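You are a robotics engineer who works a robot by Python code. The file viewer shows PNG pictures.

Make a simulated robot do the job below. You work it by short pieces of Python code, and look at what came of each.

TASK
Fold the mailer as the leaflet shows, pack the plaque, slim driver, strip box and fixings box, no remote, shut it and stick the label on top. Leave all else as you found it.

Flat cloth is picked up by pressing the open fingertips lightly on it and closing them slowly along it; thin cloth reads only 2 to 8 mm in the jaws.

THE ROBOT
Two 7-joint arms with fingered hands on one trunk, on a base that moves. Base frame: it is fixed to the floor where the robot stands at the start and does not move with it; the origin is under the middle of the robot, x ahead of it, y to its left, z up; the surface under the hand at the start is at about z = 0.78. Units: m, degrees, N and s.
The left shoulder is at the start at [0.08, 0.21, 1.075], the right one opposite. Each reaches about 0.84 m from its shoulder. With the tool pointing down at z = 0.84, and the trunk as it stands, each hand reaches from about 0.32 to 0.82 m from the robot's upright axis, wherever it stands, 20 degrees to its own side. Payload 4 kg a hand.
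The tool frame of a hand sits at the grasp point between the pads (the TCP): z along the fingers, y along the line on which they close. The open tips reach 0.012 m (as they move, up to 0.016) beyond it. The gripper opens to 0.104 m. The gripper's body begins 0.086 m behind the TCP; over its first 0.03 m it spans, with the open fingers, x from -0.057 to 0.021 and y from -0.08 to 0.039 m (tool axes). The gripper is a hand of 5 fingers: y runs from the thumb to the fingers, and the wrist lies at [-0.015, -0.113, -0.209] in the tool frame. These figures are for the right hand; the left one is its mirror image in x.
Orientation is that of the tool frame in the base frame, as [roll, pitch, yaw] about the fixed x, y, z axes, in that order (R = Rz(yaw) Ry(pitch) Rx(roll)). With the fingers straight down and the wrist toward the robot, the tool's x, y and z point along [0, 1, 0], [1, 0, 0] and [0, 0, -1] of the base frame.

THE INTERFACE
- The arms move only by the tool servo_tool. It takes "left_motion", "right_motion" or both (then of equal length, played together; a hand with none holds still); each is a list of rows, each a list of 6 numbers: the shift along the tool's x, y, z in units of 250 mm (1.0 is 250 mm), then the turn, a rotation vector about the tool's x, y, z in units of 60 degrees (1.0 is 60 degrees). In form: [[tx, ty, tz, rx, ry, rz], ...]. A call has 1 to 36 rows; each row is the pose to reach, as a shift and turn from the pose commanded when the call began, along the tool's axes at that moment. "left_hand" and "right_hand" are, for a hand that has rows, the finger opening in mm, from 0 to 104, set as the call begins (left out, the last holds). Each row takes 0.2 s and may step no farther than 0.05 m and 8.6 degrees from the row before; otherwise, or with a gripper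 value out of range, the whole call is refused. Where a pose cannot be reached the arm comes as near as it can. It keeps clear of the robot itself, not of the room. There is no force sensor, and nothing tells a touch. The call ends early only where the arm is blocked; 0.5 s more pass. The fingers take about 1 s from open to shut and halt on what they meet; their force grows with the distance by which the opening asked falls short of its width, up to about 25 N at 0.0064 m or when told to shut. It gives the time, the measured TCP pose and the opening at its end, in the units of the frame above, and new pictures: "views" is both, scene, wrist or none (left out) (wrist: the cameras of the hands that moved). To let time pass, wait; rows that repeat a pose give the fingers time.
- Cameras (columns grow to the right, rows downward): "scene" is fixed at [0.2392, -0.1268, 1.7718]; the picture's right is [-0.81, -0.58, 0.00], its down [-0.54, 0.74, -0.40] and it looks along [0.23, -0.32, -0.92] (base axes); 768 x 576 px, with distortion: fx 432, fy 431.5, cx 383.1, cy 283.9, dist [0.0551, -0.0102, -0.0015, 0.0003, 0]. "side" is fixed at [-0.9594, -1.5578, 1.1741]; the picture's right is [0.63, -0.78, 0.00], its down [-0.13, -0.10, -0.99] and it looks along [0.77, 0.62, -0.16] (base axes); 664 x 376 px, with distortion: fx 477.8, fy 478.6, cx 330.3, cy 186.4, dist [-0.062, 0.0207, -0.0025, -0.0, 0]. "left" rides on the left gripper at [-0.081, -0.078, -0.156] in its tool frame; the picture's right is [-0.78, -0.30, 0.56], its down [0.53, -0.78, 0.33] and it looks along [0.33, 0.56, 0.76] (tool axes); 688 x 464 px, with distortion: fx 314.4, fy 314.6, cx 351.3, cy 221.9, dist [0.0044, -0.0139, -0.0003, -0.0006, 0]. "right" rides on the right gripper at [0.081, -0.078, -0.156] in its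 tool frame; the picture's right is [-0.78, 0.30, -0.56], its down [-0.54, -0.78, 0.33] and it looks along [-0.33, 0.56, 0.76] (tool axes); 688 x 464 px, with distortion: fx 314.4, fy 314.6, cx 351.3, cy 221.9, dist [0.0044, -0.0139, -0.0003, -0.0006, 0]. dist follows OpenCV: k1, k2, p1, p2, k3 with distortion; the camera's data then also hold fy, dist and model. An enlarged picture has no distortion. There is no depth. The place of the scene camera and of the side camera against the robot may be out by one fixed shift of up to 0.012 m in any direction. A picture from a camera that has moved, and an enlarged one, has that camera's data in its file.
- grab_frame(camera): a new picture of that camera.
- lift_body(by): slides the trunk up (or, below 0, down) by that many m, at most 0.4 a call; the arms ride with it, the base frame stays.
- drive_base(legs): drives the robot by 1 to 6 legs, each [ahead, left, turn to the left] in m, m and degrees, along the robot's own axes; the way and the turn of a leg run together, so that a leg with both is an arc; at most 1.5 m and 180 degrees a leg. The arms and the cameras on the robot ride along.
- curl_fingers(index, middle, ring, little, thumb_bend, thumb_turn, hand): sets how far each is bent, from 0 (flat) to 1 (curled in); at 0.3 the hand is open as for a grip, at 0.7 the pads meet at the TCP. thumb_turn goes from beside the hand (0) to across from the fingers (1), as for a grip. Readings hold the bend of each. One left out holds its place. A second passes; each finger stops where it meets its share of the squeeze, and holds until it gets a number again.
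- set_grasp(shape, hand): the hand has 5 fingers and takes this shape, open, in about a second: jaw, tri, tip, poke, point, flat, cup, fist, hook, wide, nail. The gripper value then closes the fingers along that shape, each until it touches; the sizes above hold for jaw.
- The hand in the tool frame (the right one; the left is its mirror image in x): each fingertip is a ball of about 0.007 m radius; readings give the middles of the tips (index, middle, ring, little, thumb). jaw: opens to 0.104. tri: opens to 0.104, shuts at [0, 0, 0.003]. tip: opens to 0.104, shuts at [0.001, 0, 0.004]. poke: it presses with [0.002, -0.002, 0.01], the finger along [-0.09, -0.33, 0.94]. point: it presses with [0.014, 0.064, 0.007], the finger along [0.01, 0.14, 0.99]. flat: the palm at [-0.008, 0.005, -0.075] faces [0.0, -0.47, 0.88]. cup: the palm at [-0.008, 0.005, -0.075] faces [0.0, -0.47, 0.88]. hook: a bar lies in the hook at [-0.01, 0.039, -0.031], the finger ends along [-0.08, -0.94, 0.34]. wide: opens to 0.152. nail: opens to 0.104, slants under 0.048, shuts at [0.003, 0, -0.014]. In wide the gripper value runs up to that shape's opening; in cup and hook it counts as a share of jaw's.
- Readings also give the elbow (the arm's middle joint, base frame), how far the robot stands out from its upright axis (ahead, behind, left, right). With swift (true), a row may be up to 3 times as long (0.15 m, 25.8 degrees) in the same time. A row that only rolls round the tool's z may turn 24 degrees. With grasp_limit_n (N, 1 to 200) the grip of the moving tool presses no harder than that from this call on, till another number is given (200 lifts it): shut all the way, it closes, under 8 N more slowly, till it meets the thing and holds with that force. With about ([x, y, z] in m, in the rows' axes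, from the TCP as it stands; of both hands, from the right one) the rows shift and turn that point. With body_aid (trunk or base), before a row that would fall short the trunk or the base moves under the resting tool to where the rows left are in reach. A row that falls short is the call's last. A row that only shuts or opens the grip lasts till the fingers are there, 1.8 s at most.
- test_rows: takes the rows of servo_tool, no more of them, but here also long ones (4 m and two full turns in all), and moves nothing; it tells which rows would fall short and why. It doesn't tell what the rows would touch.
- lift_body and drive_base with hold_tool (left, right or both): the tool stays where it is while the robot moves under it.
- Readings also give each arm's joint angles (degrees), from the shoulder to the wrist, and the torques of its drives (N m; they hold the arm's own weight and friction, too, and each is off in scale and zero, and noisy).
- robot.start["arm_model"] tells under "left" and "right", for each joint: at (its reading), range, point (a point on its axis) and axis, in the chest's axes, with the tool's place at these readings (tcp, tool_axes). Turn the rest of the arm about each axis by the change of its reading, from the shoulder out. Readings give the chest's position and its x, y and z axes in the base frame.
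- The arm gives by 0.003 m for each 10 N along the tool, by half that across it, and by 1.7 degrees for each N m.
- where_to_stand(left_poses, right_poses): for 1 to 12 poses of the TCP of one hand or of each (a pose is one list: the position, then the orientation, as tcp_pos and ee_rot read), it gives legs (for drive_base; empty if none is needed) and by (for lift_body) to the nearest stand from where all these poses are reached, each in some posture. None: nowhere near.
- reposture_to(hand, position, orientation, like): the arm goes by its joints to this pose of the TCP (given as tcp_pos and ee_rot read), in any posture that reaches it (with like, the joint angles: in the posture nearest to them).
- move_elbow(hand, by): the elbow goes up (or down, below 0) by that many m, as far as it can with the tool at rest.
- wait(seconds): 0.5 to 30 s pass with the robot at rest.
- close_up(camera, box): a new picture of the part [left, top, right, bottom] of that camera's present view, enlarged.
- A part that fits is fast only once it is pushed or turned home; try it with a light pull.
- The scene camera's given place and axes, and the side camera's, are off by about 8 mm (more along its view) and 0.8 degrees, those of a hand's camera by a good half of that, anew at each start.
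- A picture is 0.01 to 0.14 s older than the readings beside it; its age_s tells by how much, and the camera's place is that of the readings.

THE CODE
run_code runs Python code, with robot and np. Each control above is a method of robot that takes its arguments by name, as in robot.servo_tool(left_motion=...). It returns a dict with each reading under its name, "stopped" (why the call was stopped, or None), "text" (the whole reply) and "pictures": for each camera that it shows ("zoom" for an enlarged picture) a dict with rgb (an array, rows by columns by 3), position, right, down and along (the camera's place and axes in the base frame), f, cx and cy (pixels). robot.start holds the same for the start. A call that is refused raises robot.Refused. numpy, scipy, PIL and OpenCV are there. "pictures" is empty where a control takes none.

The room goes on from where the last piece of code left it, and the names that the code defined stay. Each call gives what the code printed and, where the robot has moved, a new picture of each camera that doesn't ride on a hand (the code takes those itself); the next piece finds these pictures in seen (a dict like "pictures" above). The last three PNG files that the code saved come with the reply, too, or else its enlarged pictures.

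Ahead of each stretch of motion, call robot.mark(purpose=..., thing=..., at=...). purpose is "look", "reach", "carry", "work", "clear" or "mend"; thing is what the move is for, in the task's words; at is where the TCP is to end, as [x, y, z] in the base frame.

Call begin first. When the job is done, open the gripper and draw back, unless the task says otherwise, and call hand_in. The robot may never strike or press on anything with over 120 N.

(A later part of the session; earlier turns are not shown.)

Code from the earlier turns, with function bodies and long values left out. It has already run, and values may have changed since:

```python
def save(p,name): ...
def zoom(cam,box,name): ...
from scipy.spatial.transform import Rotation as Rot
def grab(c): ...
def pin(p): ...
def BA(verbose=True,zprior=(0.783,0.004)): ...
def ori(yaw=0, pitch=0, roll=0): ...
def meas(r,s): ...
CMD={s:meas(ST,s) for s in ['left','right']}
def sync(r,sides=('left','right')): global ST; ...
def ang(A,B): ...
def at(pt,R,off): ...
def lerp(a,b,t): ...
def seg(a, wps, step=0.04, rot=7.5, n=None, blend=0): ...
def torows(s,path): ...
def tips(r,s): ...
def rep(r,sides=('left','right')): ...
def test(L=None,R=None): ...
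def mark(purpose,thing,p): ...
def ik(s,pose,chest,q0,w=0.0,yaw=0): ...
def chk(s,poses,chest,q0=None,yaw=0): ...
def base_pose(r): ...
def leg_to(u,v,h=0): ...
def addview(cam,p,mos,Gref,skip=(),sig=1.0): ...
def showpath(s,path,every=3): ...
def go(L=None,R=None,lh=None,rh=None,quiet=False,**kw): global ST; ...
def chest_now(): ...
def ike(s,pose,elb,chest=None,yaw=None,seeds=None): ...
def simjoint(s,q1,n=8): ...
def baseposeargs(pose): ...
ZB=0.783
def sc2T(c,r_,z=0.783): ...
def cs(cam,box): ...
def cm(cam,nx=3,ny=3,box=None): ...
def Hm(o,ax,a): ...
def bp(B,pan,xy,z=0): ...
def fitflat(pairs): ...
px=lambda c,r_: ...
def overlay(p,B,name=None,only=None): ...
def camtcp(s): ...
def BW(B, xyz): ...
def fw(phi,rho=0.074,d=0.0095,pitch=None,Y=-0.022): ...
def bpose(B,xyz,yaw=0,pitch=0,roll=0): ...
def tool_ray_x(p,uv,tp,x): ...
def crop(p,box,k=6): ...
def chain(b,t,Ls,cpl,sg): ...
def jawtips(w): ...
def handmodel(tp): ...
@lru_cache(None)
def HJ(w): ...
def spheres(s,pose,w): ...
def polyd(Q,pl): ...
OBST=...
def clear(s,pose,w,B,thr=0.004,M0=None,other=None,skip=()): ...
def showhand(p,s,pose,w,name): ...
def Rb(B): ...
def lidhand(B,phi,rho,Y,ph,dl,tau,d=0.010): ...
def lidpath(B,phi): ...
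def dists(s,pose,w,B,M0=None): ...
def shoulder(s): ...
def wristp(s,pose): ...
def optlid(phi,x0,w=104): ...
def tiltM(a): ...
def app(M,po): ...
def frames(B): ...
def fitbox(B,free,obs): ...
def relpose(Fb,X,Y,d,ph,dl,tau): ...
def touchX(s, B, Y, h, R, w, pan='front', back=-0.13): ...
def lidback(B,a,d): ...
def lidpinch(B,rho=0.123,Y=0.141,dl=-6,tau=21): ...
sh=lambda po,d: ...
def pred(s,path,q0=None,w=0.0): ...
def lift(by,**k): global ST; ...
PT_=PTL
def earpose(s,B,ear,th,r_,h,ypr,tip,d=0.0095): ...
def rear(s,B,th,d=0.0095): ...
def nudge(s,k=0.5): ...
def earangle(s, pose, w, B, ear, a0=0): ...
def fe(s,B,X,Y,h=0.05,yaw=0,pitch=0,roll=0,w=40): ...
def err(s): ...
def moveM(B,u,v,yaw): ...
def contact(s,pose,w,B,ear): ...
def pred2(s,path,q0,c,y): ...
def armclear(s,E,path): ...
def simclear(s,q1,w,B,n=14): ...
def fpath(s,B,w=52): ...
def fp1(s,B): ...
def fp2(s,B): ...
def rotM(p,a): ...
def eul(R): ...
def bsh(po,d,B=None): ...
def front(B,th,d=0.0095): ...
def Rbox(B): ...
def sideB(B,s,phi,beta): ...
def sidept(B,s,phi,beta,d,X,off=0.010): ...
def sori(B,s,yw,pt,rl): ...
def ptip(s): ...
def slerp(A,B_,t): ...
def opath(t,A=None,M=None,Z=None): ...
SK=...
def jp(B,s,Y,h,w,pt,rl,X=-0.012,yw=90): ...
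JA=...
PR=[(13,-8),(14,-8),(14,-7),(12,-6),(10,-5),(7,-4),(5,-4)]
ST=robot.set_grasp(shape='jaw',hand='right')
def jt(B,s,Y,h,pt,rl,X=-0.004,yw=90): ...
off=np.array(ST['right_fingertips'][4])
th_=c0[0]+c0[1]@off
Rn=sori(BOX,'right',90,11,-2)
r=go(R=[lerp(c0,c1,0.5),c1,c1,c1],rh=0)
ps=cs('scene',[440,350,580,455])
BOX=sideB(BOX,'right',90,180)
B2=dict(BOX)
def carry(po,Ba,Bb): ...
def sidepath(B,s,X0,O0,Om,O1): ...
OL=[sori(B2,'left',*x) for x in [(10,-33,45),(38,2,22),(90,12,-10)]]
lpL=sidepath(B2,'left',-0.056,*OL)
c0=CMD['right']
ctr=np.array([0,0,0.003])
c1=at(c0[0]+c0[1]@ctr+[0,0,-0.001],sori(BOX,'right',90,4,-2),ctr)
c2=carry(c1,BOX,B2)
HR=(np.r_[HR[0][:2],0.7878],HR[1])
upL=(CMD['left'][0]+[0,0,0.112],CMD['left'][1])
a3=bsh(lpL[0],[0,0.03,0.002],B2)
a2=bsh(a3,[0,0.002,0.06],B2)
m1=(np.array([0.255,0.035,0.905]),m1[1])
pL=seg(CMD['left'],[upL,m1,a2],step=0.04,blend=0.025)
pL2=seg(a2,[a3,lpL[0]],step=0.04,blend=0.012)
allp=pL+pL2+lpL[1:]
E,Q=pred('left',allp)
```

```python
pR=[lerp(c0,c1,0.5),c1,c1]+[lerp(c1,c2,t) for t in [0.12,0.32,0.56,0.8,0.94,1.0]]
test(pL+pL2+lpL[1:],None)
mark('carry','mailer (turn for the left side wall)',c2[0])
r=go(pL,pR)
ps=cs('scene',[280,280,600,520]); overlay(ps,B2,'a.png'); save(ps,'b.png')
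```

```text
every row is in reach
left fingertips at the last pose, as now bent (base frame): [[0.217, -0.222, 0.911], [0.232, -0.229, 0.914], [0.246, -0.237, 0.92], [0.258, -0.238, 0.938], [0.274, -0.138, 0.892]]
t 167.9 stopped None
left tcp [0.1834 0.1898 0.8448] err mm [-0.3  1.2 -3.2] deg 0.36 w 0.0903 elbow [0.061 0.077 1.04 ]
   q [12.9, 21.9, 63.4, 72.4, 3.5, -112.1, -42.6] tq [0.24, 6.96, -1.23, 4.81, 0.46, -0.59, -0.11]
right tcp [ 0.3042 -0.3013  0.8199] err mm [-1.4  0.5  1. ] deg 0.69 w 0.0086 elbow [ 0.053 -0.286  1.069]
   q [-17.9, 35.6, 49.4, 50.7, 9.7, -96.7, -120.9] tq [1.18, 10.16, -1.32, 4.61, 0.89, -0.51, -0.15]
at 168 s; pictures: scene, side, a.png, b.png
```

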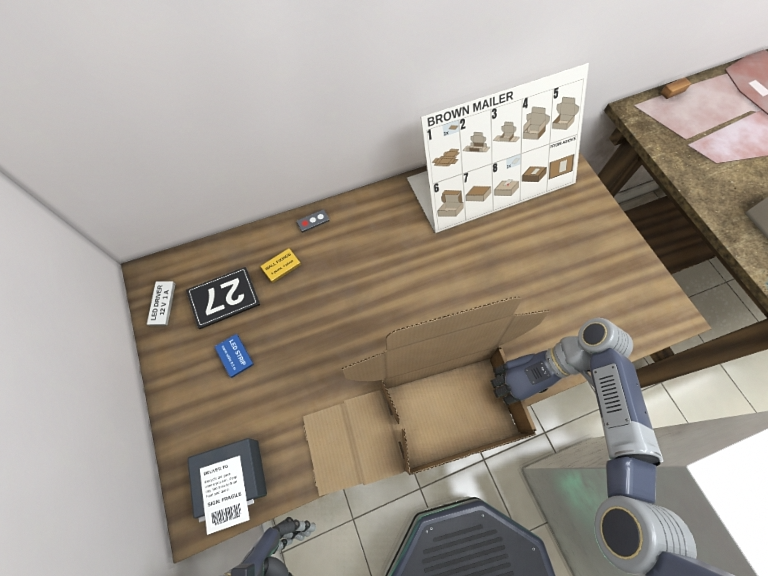

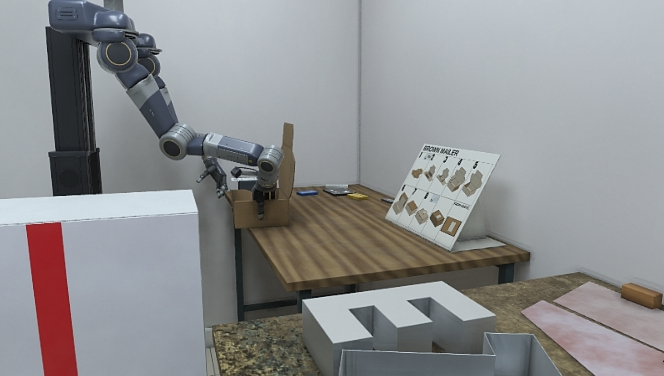

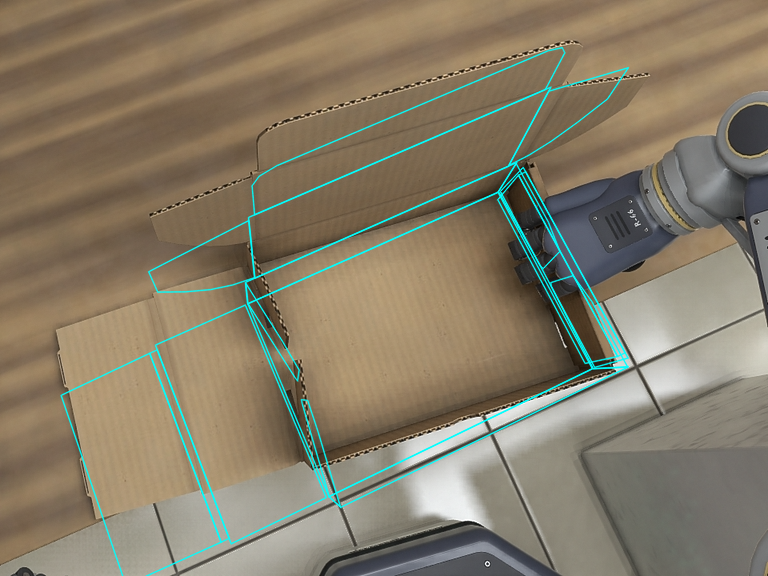

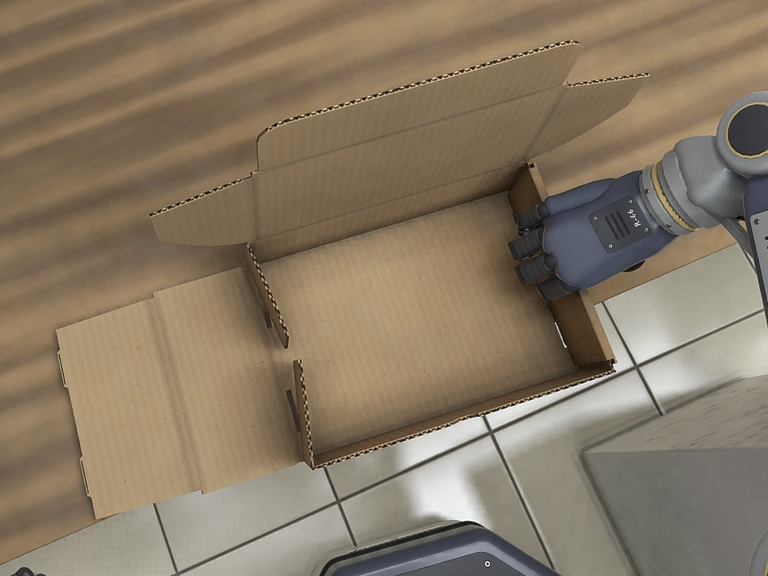

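```python
obs=[(ps,(57,329),'iL',(0.081,0.3146)),(ps,(96,519),'iL',(-0.081,0.3146)),(ps,(154,292),'oL',(0.0875,0.2222)),(ps,(202,494),'oL',(-0.0875,0.2222)),(ps,(511,191),'base',(0.0877,-0.125))]
BOX=fitbox(BOX,['u','v','yaw'],obs)
piv=np.array([0.3042,-0.3013])
def rotB(B,a):
    b=dict(B); d=Rot.from_euler('z',a,degrees=True).as_matrix()[:2,:2]@(np.array([B['u'],B['v']])-piv)+piv; b.update(u=d[0],v=d[1],yaw=B['yaw']+a); return b
B2=rotB(BOX,1.5-BOX['yaw']); print({k:round(B2[k],4) for k in ['u','v','yaw']})
Oe=sori(B2,'left',10,-22,18)
def edge(B,dx,z): 
    p=BW(B,[0.0815+dx,0.275,0]); p[2]=z; return at(p,Oe,ptip('left'))
e0=edge(BOX,0.016,0.7865); e1=edge(B2,0.0058,0.7865)
print(clear('left',e0,PT_,BOX,0.03)); print(clear('left',e1,PT_,B2,0.03))
pa=seg(CMD['left'],[(e0[0]+[-0.06,0.0,0.05],slerp(CMD['left'][1],Oe,0.8)),(e0[0]+[0,0,0.025],Oe),e0],step=0.04,blend=0.015)
for po in pa: print(po[0].round(3),clear('left',po,PT_,BOX,0.02))
print('shape',clear('left',CMD['left'],PT_,BOX,0.03))
E,Q=pred('left',pa+[e1]); print(Q.round(0)[[0,3,-2,-1]],armclear('left',E,pa+[e1]))
```

```text
{'u': 0.3204, 'v': -0.1682, 'yaw': -6.0672} res mm [ 0.1 -0.6 -0.  -0.4  0.2  0.9  0.9 -0.1 -5.6  0.7]
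{'u': np.float64(0.3027), 'v': np.float64(-0.1672), 'yaw': 1.5}
indexM/iL:21 indexT/iL:9 middleP/iL:29 middleM/iL:29 indexM/table:14 indexT/table:-1
indexM/iL:15 indexT/iL:-1 middleP/iL:29 middleM/iL:29 indexM/table:14 indexT/table:-1 littleP/holder:26 palm/holder:20
[0.215 0.173 0.85 ] ringP/label:8 palm/label:6 littleP/label:2
[0.247 0.157 0.851] ringP/holder:9 palm/holder:9 littleP/holder:4 littleP/label:14 palm/label:14
[0.278 0.142 0.853] littleP/holder:15 palm/holder:17
[0.31  0.126 0.855] 
[0.343 0.118 0.85 ] 
[0.376 0.118 0.836] 
[0.388 0.118 0.806] indexT/iL:9 indexM/table:14 indexT/table:-1
shape middleP/label:22 palm/label:22 ringP/label:22
[[   5.   21.   63.   76.    6. -109.  -39.    0.]
 [  -7.   26.   57.   75.    3.  -95.  -32.    0.]
 [  -2.   35.   51.   54.   -5.  -76.  -34.    0.]
 [  -7.   23.   54.   69.    3.  -82.  -36.    0.]] {'crate': np.float64(0.453), 'wallL': np.float64(0.078), 'holder': np.float64(0.121), 'table': np.float64(0.201)}
at 168 s; pictures: none, as the robot has not moved
```

```python
def edge(B,dx,z): 
    p=BW(B,[0.0815+dx,0.265,0]); p[2]=z; return at(p,Oe,ptip('left'))
e0=edge(BOX,0.016,0.7872); e1=edge(B2,0.0058,0.7872)
pa=seg(CMD['left'],[(np.array([0.225,0.115,0.855]),slerp(CMD['left'][1],Oe,0.65)),(e0[0]+[-0.004,0,0.028],Oe),e0],step=0.04,blend=0.03)
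bad=[clear('left',po,PT_,BOX,0.012) for po in pa[:-1]]; print(bad)
if not any(bad):
    mark('mend','mailer (turn it so the left panel overhangs)',e1[0])
    ST=robot.set_grasp(shape='point',hand='left')
    r=go(L=pa+seg(e0,[e1],step=0.018))
    print(tips(ST,'left')[0].round(4))
    ps=cs('scene',[280,280,600,520]); overlay(ps,B2,'a.png')
```

```text
['', '', '', '', '', '']
t 172.2 stopped None
left tcp [0.3256 0.1248 0.8085] err mm [1.2 2.2 1.9] deg 0.66 w 0.0 elbow [0.054 0.036 1.042]
   q [-10.0, 23.9, 56.2, 70.0, 2.3, -81.8, -35.5] tq [0.55, 8.06, -1.68, 4.82, 0.26, -0.2, -0.03]
[0.383  0.1033 0.7893]
at 172 s; pictures: scene, side, a.png
```

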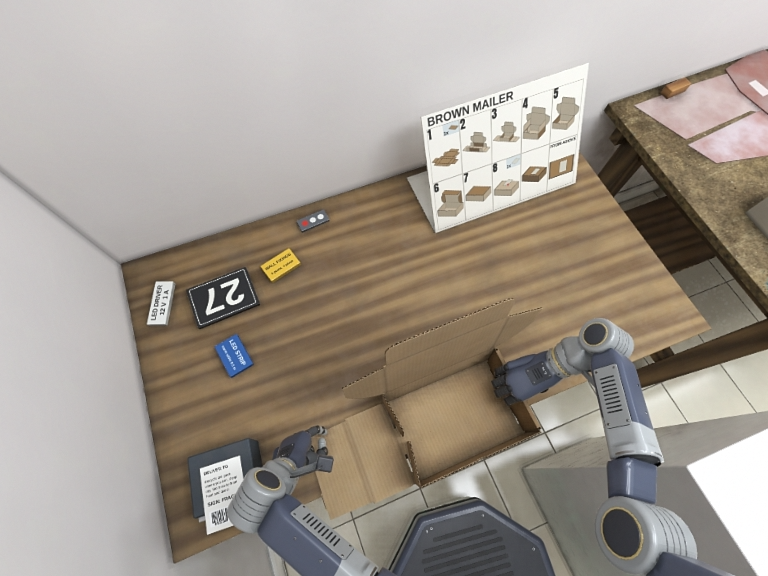

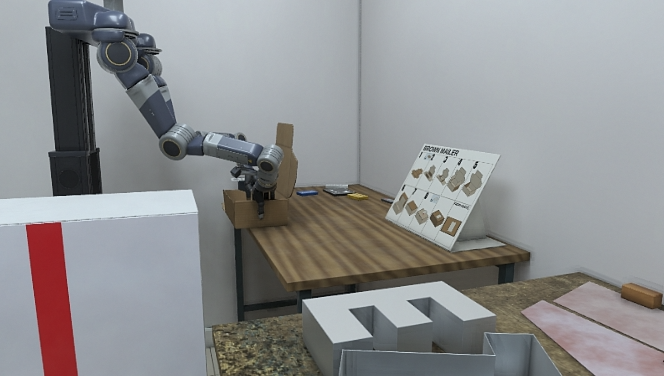

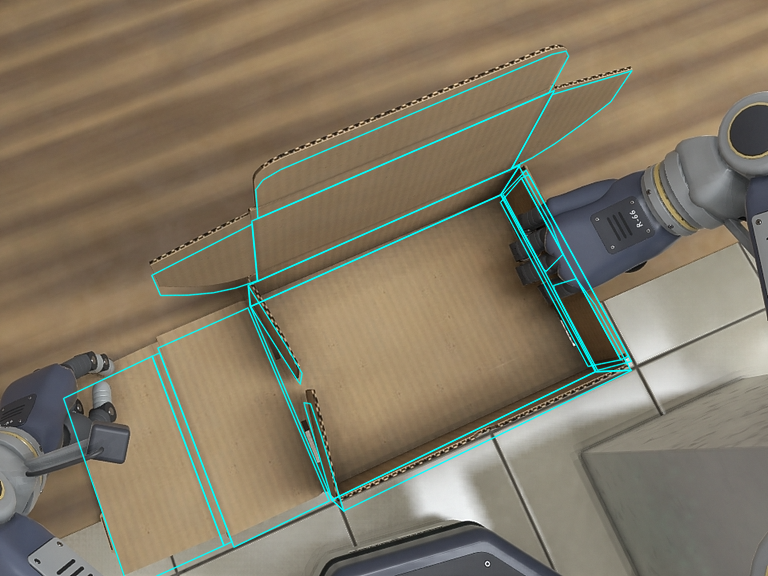

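```python
B2=rotB(BOX,0.5-BOX['yaw']); BOX=B2
OL=[sori(B2,'left',*x) for x in [(10,-33,45),(38,2,22),(90,12,-10)]]
lpL=sidepath(B2,'left',-0.06,*OL); a3=bsh(lpL[0],[0,0.028,0.002],B2); a2=bsh(a3,[0,0.002,0.05],B2)
HR=bpose(B2,[0.003,-0.038,0.0],85,0.5,-10); HR=(np.r_[HR[0][:2],0.7878],HR[1])
c=CMD['right']
pR=[c,c]+seg(c,[(c[0]+[0,0.004,0.075],slerp(c[1],HR[1],0.4)),(HR[0]+[0,0,0.105],HR[1]),(HR[0]+[0,0,0.012],HR[1])],step=0.035,blend=0.022)+[(HR[0]+[0,0,0.004],HR[1]),HR]
c=CMD['left']
pL=[c,c]+seg(c,[(c[0]+[0,0,0.03],c[1]),(np.array([0.22,0.125,0.85]),slerp(c[1],OL[0],0.4)),a2],step=0.035,blend=0.02)
print([clear('right',po,90,B2,0.008) for po in pR[2:-3]]); print([clear('left',po,PT_,B2,0.01) for po in pL[2:]])
mark('reach','mailer (hold floor, left side wall)',HR[0])
r=go(pL,pR,rh=90)
print(tips(ST,'right').round(4))
ps=cs('scene',[280,290,600,530]); overlay(ps,B2,'a.png'); save(ps,'b.png'); save(cs('scene',[460,350,570,455]),'c.png')
```

```text
['', '', '', '', '', '']
['', '', '', '', '', '']
t 176.1 stopped None
left tcp [0.1864 0.1914 0.8364] err mm [ 1.4  4.  -1.6] deg 0.31 w 0.0958 elbow [0.064 0.077 1.042]
   q [13.8, 23.2, 63.7, 69.5, 1.4, -110.5, -44.3] tq [-0.08, 7.03, -1.37, 4.53, 0.47, -0.51, -0.05]
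right tcp [ 0.3056 -0.2042  0.7939] err mm [-2.8  1.   6.1] deg 0.71 w 0.093 elbow [-0.015 -0.251  1.047]
   q [-41.8, 26.0, 53.7, 60.4, 18.8, -77.1, -109.7] tq [1.11, 7.17, -1.32, 2.72, 0.29, 0.65, -0.25]
[[ 0.3042 -0.1516  0.7884]
 [ 0.3216 -0.1538  0.7926]
 [ 0.3379 -0.1542  0.799 ]
 [ 0.3497 -0.1555  0.8184]
 [ 0.3012 -0.2569  0.7907]]
at 176 s; pictures: scene, side, a.png, b.png, c.png
```

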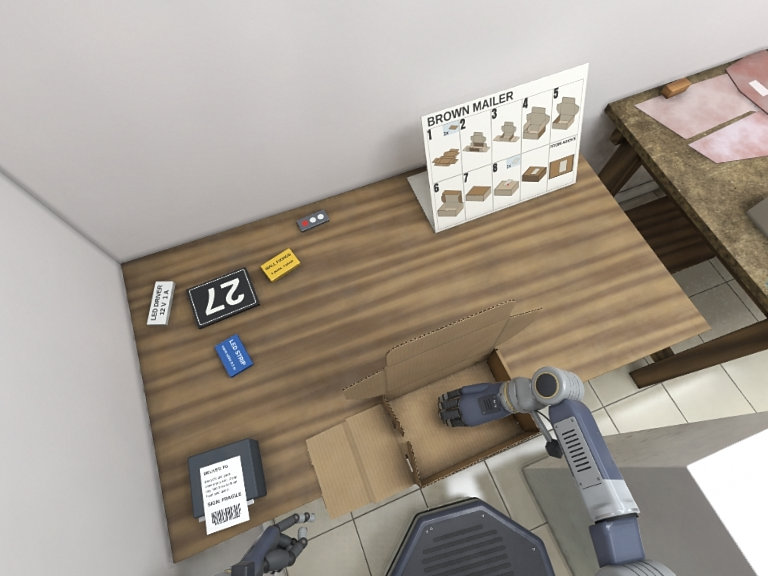

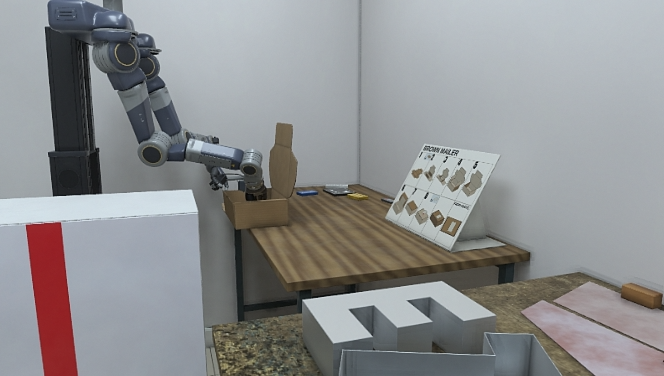

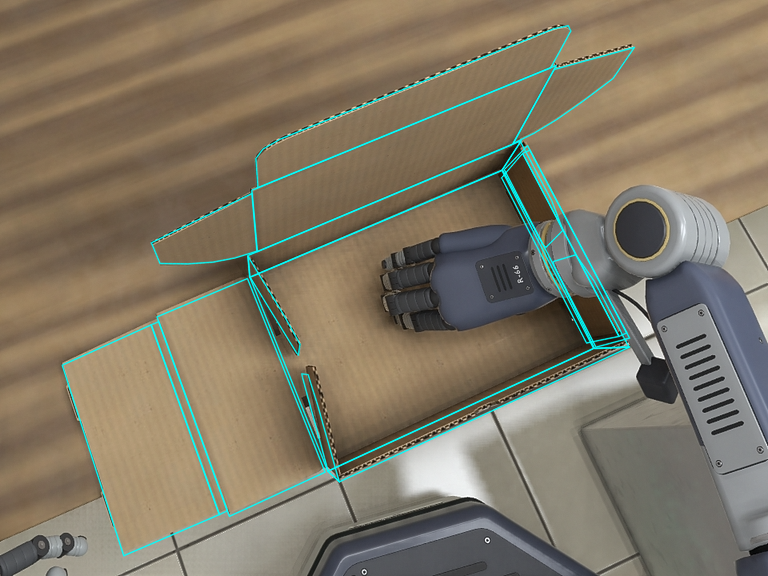

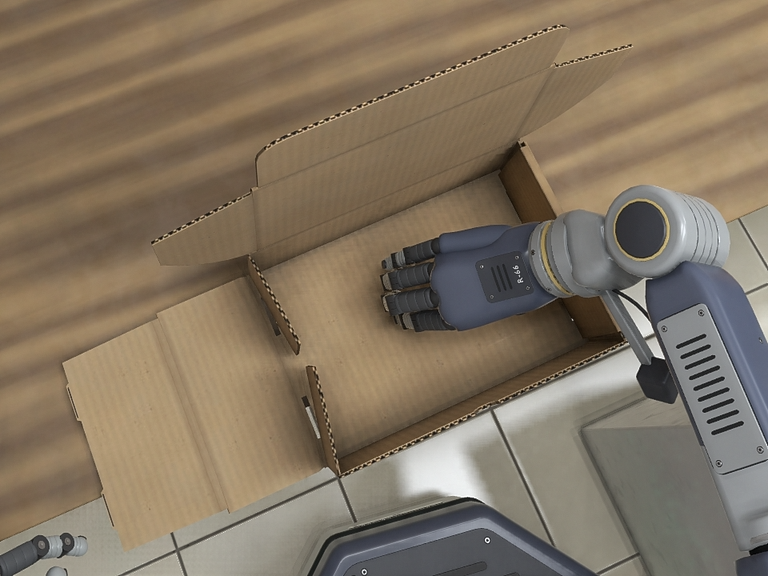

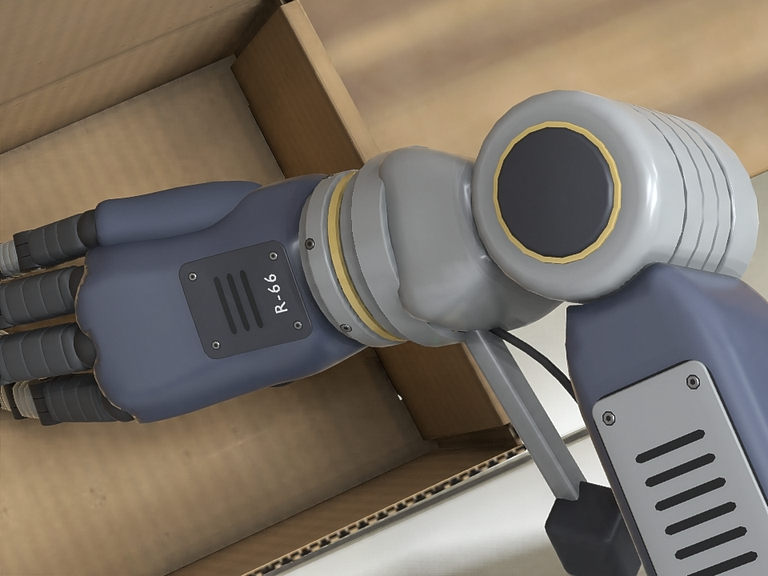

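```python
obs=[(ps,(63,363),'iL',(0.081,0.3146)),(ps,(124,550),'iL',(-0.081,0.3146)),(ps,(157,313),'oL',(0.0875,0.2222)),(ps,(230,513),'oL',(-0.0875,0.2222))]
BOX=fitbox(BOX,['u','v','yaw'],obs); BOX.update(front=88,eFL=101)
OL=[sori(BOX,'left',*x) for x in [(10,-33,45),(38,2,22),(90,12,-10)]]
lpL=sidepath(BOX,'left',-0.06,*OL); a3=bsh(lpL[0],[0,0.028,0.002])
pL2=seg(CMD['left'],[a3,lpL[0]],step=0.035,blend=0.012)
print([clear('left',po,PT_,BOX,0.012) for po in pL2])
mark('reach','mailer left side wall',lpL[0][0])
r=go(L=pL2); print(((tips(ST,'left')[0]-[BOX['u'],BOX['v'],ZB])@Rbox(BOX)).round(4))
save(grab('left'),'a.png')
```

```text
{'u': 0.3075, 'v': -0.1688, 'yaw': 0.543} res mm [-0.3 -1.3  0.3  1.7  0.3  0.4 -0.2 -0.6]
['', 'indexP/table:8 indexM/table:7 indexT/table:10', 'indexM/iL:1 indexT/iL:2 thumbT/iL:6 indexP/table:6 indexM/table:6 indexT/table:10']
t 177.2 stopped None
left tcp [0.1884 0.1566 0.7834] err mm [ 1.   0.8 -2.6] deg 0.32 w 0.0958 elbow [0.044 0.07  1.036]
   q [7.6, 18.9, 65.1, 63.0, 6.4, -99.9, -42.1] tq [0.92, 6.66, -1.16, 4.66, 0.49, -0.67, -0.07]
[-0.0602  0.3071 -0.0248]
at 177 s; pictures: scene, side, a.png
```

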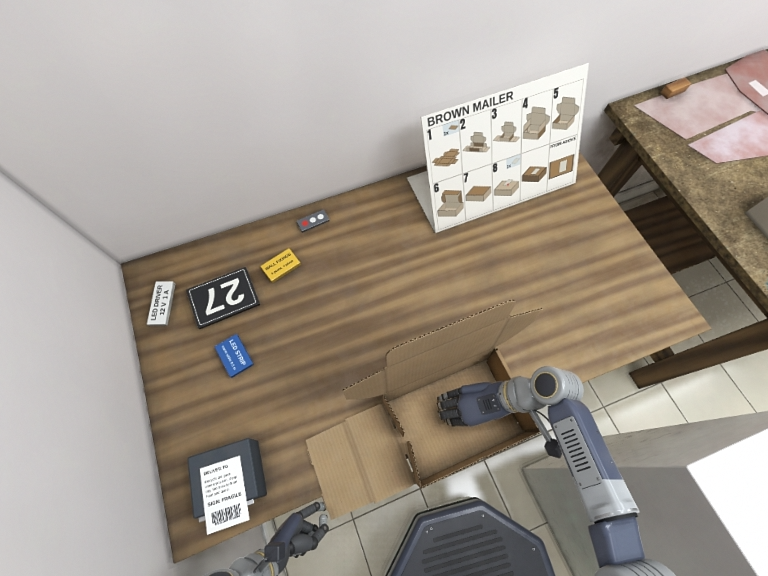

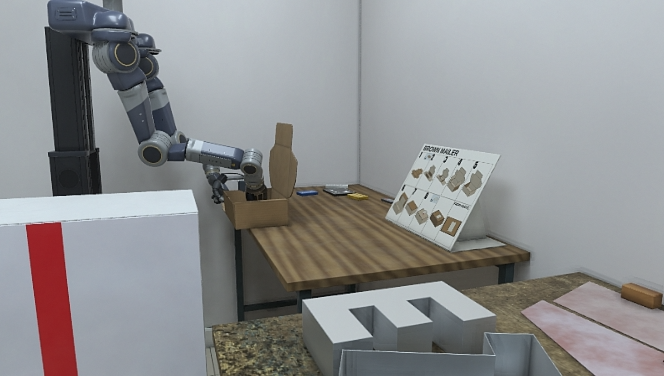

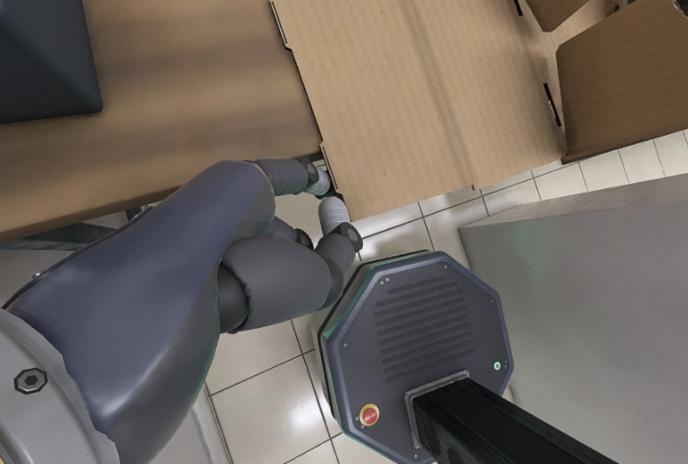

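```python
bad=[clear('left',po,PT_,sideB(BOX,'left',k[0],k[1]),0.004,other=('right',CMD['right'],90),skip=('iL',)) for k,po in zip(SK,lpL)]; print(bad)
mark('work','mailer left side wall',lpL[-1][0])
r=go(L=lpL[1:])
b=sideB(BOX,'left',90.5,57)
ps=cs('scene',[280,290,600,530]); overlay(ps,b,'a.png'); save(grab('right'),'b.png')
```

```text
['', '', '', '', '', '', '', '', '', '', '', '', '', '', '', '', '']
t 180.9 stopped None
left tcp [ 0.3087 -0.0214  0.9063] err mm [0.1 1.6 1.9] deg 0.71 w 0.0 elbow [0.004 0.034 1.03 ]
   q [-24.2, 15.9, 50.7, 86.5, 38.7, -99.9, -102.8] tq [-0.09, 5.75, -0.95, 4.89, 0.77, -0.35, -0.06]
at 181 s; pictures: scene, side, a.png, b.png
```

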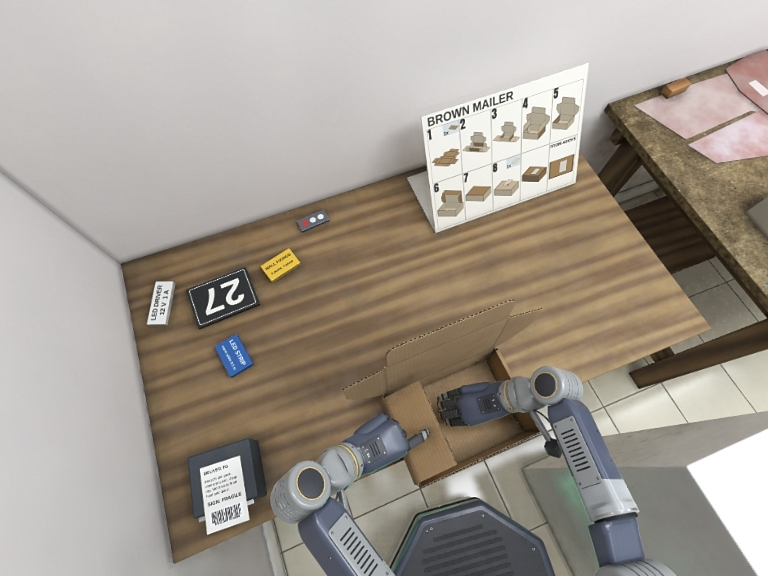

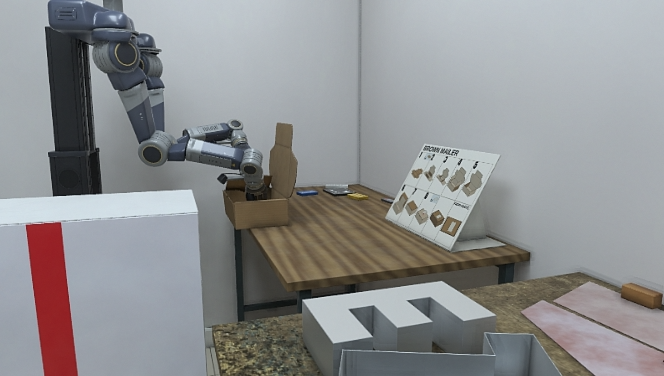

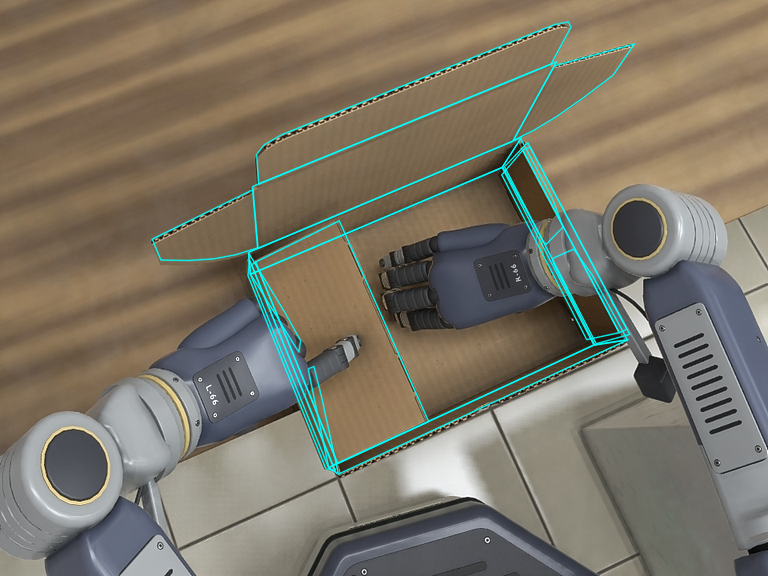

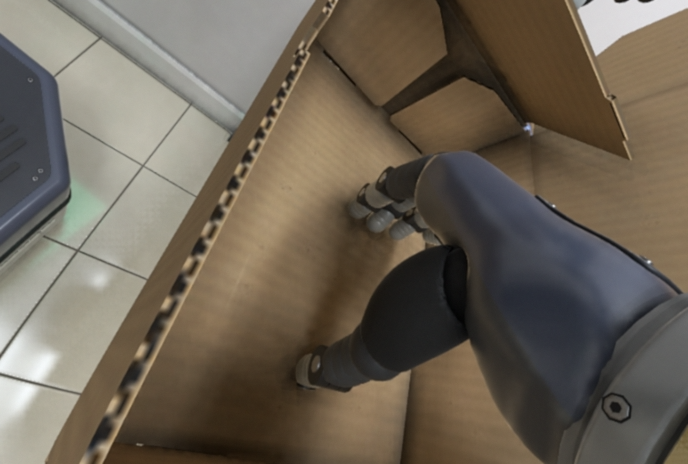

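```python
ja=[jp(BOX,'left',Y,h,w,pt,rl-1) for (Y,h,w),(pt,rl) in zip(JA,PR)]
mark('work','mailer left inner panel',ja[-1][0])
ST=robot.set_grasp(shape='jaw',hand='left')
r=go(L=ja,lh=55,grasp_limit_n=200)
print(((tips(ST,'left')-[BOX['u'],BOX['v'],ZB])@Rbox(BOX)).round(4))
ps=cs('scene',[280,290,600,530]); save(ps,'a.png'); save(grab('right'),'b.png')
```

```text
t 183.8 stopped None
left tcp [ 0.3027 -0.0551  0.8263] err mm [2.6 0.8 1.3] deg 0.5 w 0.056 elbow [-0.003  0.033  1.03 ]
   q [-28.7, 15.2, 45.6, 74.7, 31.8, -86.7, -101.0] tq [0.81, 6.67, -0.41, 5.22, 0.5, -0.06, -0.09]
[[-0.0097  0.0789  0.0427]
 [ 0.0073  0.0798  0.0433]
 [ 0.023   0.0783  0.0488]
 [ 0.0373  0.0782  0.063 ]
 [-0.0034  0.1497  0.0375]]
at 184 s; pictures: scene, side, a.png, b.png
```

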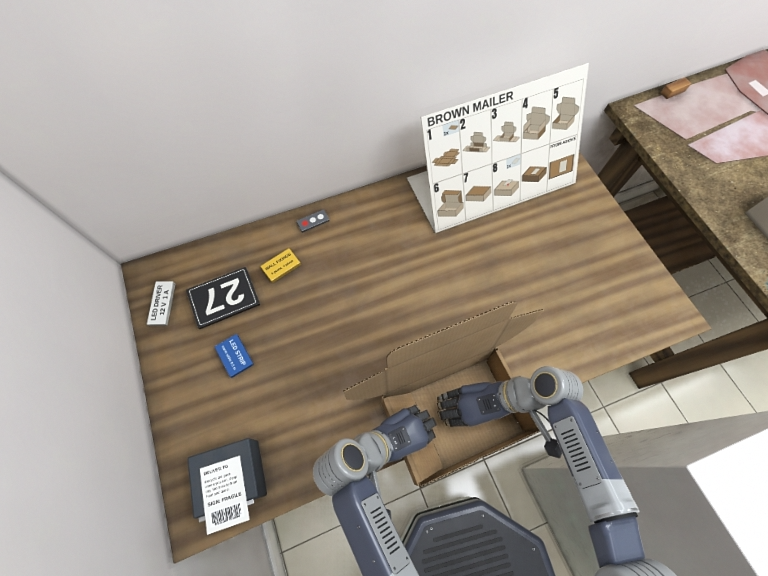

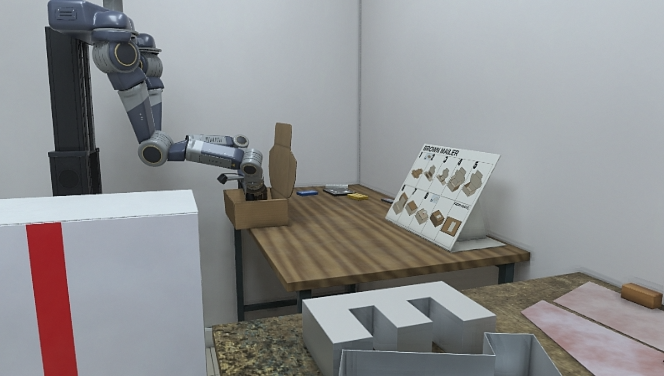

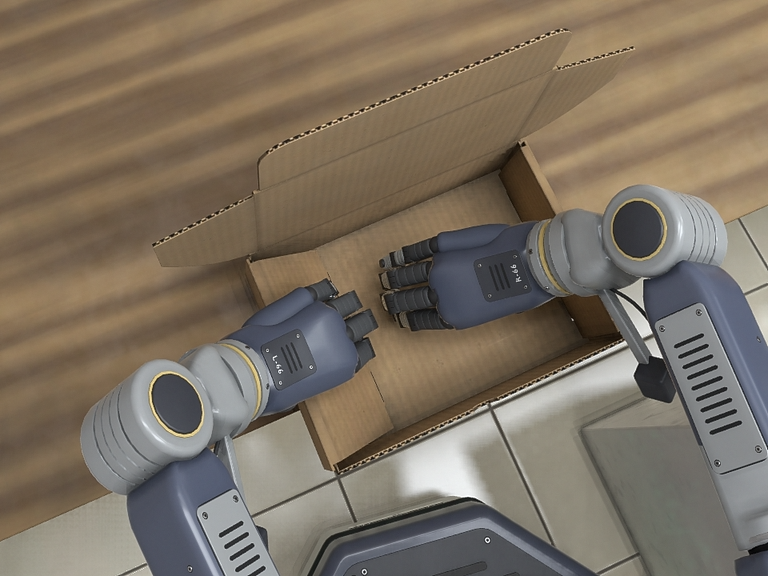

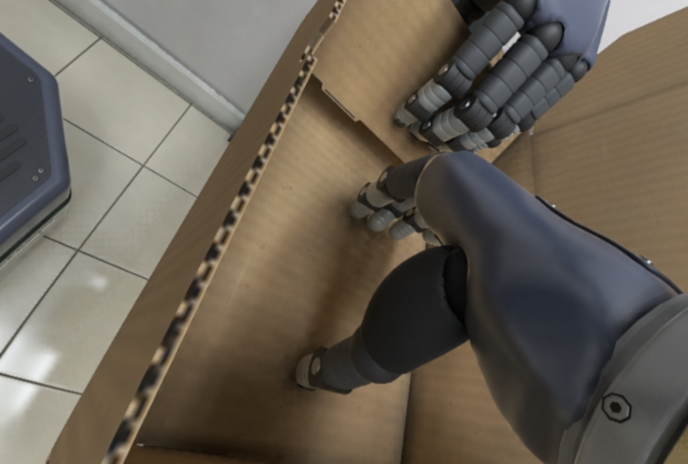

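```python
r=go(L=[jt(BOX,'left',0.1228,0.034,1,-3)],lh=33,quiet=True)
k0=jt(BOX,'left',0.1275,0.032,0,-2); off=np.array([-0.001,-0.0143,0.0018]); th_=k0[0]+k0[1]@off
k1=at(th_+Rbox(BOX)@[0,0.0045,-0.0005],sori(BOX,'left',90,11,-2),off)
r=go(L=[k0]+[lerp(k0,k1,t) for t in [0.2,0.4,0.6,0.8,1,1]],lh=0)
print(r['left_bend'],((tips(ST,'left')-[BOX['u'],BOX['v'],ZB])@Rbox(BOX)).round(4))
zoom('right',[270,20,420,121],'a.png'); ps=cs('scene',[360,380,500,485]); save(ps,'b.png')
```

```text
t 186.6 stopped None
left tcp [ 0.3034 -0.0369  0.8175] err mm [ 1.3 -0.6  0.3] deg 0.24 w 0.0249 elbow [0.02  0.028 1.032]
   q [-22.2, 19.2, 50.1, 67.1, 31.8, -92.4, -109.0] tq [2.05, 7.37, 0.03, 5.65, 0.49, -0.04, -0.05]
[0.59, 0.58, 0.59, 0.62, 0.62, 1.0] [[-0.0084  0.11    0.0344]
 [ 0.0085  0.1097  0.036 ]
 [ 0.0242  0.11    0.0406]
 [ 0.0399  0.1146  0.0522]
 [-0.0031  0.1445  0.0313]]
at 187 s; pictures: scene, side, a.png, b.png
```

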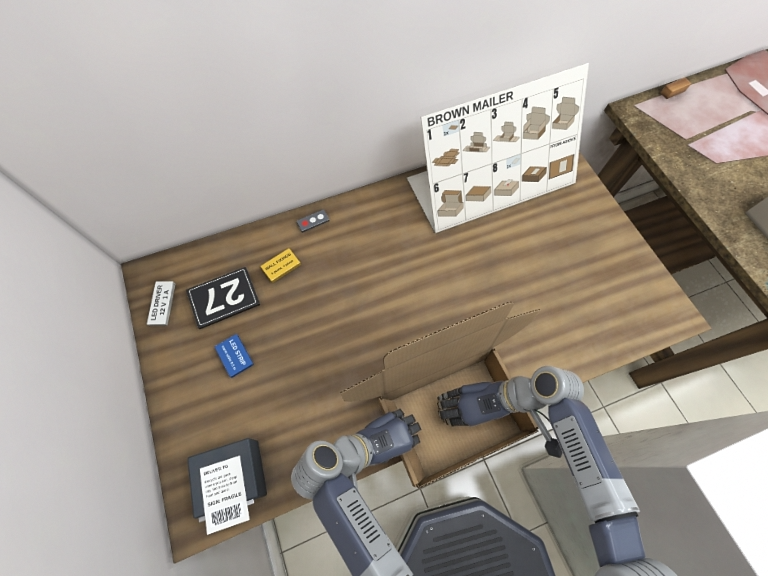

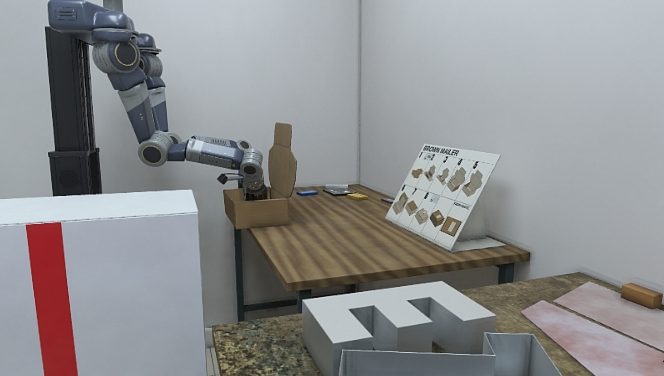

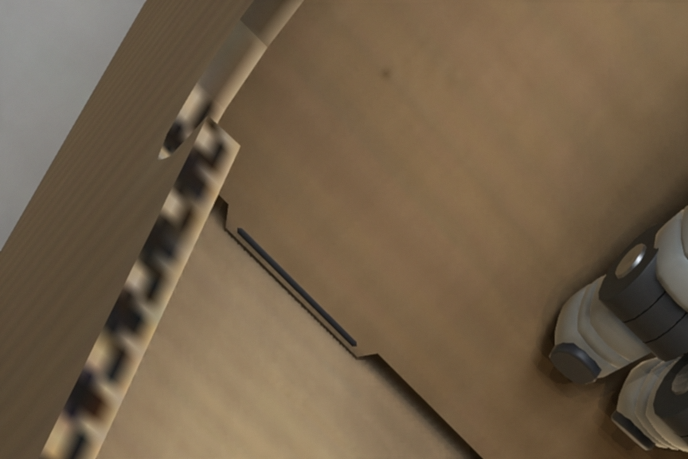

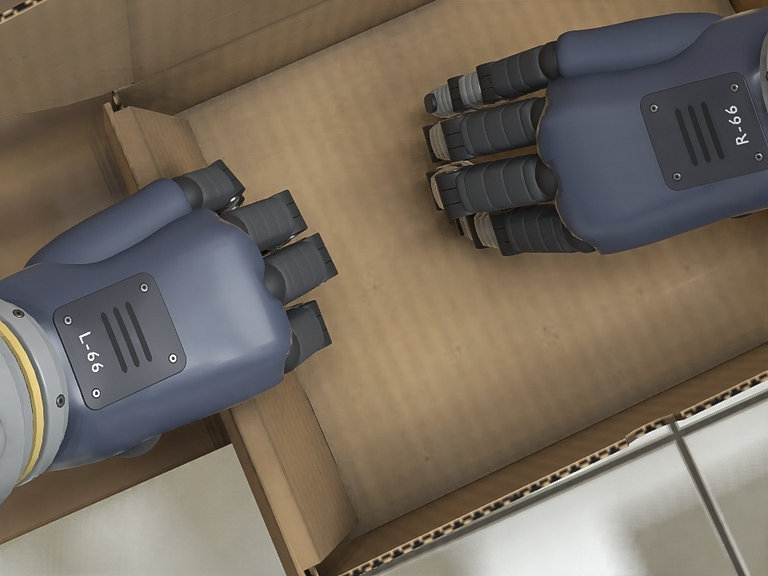

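```python
c0=CMD['left']; off=np.array(ST['left_fingertips'][4]); th_=c0[0]+c0[1]@off
c1=at(th_+Rbox(BOX)@[0,0.002,0.0],sori(BOX,'left',90,15,-2),off)
r=go(L=[lerp(c0,c1,0.5),c1,c1,c1],lh=0)
print(r['left_bend'],((tips(ST,'left')-[BOX['u'],BOX['v'],ZB])@Rbox(BOX)).round(4))
zoom('right',[270,20,420,121],'a.png'); ps=cs('scene',[360,380,500,485]); save(ps,'b.png')
```

```text
t 188.0 stopped None
left tcp [ 0.3032 -0.0339  0.8175] err mm [ 1.1  0.1 -0.6] deg 0.29 w 0.0186 elbow [0.028 0.029 1.038]
   q [-19.3, 20.1, 51.1, 64.4, 33.8, -94.3, -111.9] tq [-0.18, 9.44, -1.25, 5.81, 2.08, -0.63, 0.14]
[0.62, 0.62, 0.62, 0.63, 0.64, 1.0] [[-0.0102  0.1176  0.0347]
 [ 0.0079  0.1165  0.0357]
 [ 0.0245  0.1173  0.0415]
 [ 0.0403  0.1207  0.053 ]
 [-0.0042  0.1452  0.0309]]
at 188 s; pictures: scene, side, a.png, b.png
```

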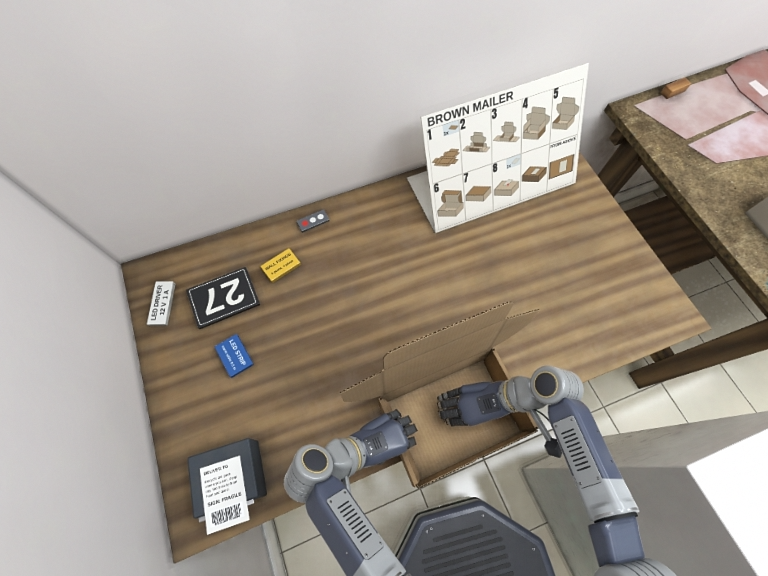

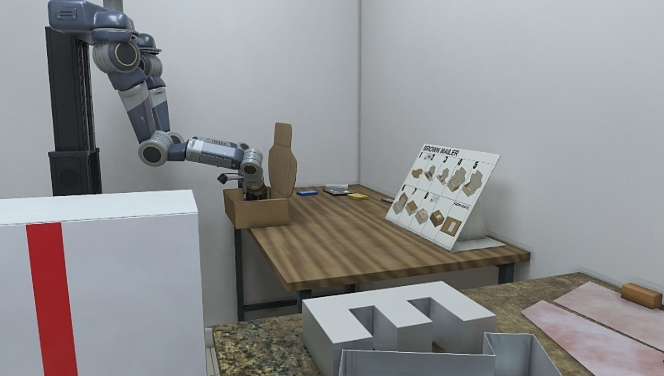

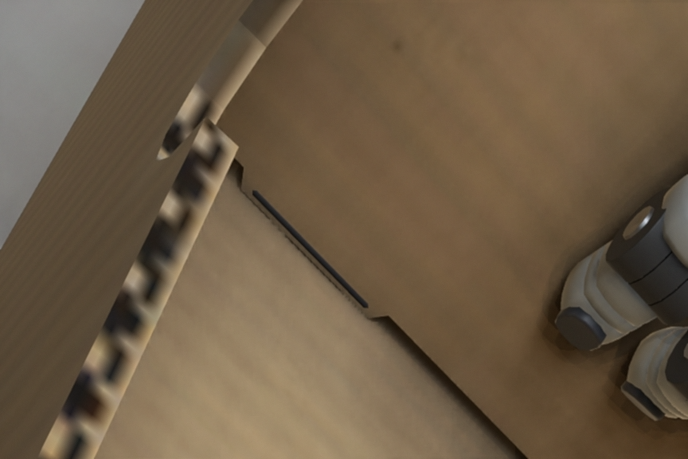

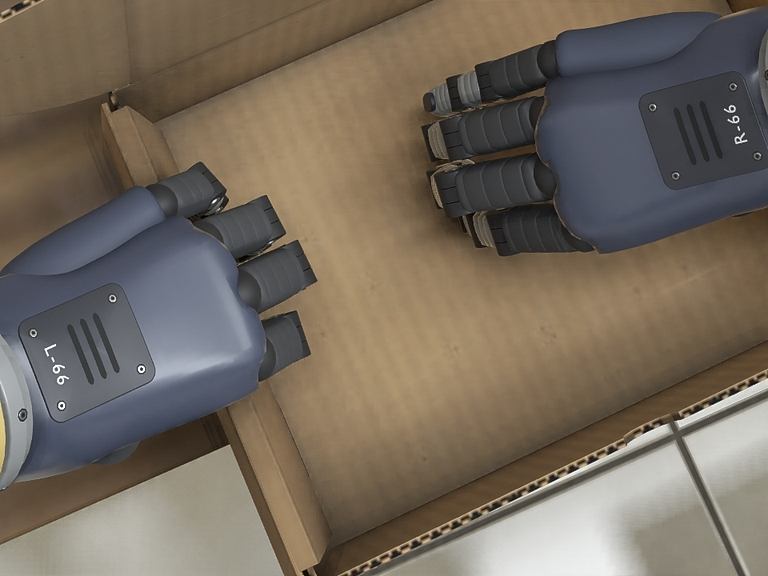

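```python
c0=CMD['left']; c1=bsh(c0,[0,0.003,0.0005])
r=go(L=[c1,c1,c1],lh=0)
print(r['left_bend'],((tips(ST,'left')-[BOX['u'],BOX['v'],ZB])@Rbox(BOX)).round(4))
zoom('right',[270,20,420,121],'a.png'); ps=cs('scene',[360,380,500,485]); save(ps,'b.png')
```

```text
t 189.0 stopped None
left tcp [ 0.3028 -0.0323  0.8181] err mm [ 0.7 -1.3 -0.5] deg 0.08 w 0.0166 elbow [0.027 0.031 1.038]
   q [-19.0, 20.0, 51.0, 64.5, 33.8, -94.8, -112.2] tq [1.52, 9.16, -0.31, 6.21, 1.4, -0.53, 0.04]
[0.63, 0.63, 0.62, 0.63, 0.65, 1.0] [[-0.009   0.1195  0.0355]
 [ 0.0084  0.1194  0.036 ]
 [ 0.024   0.1188  0.042 ]
 [ 0.0399  0.1221  0.0535]
 [-0.0034  0.145   0.031 ]]
at 189 s; pictures: scene, side, a.png, b.png
```

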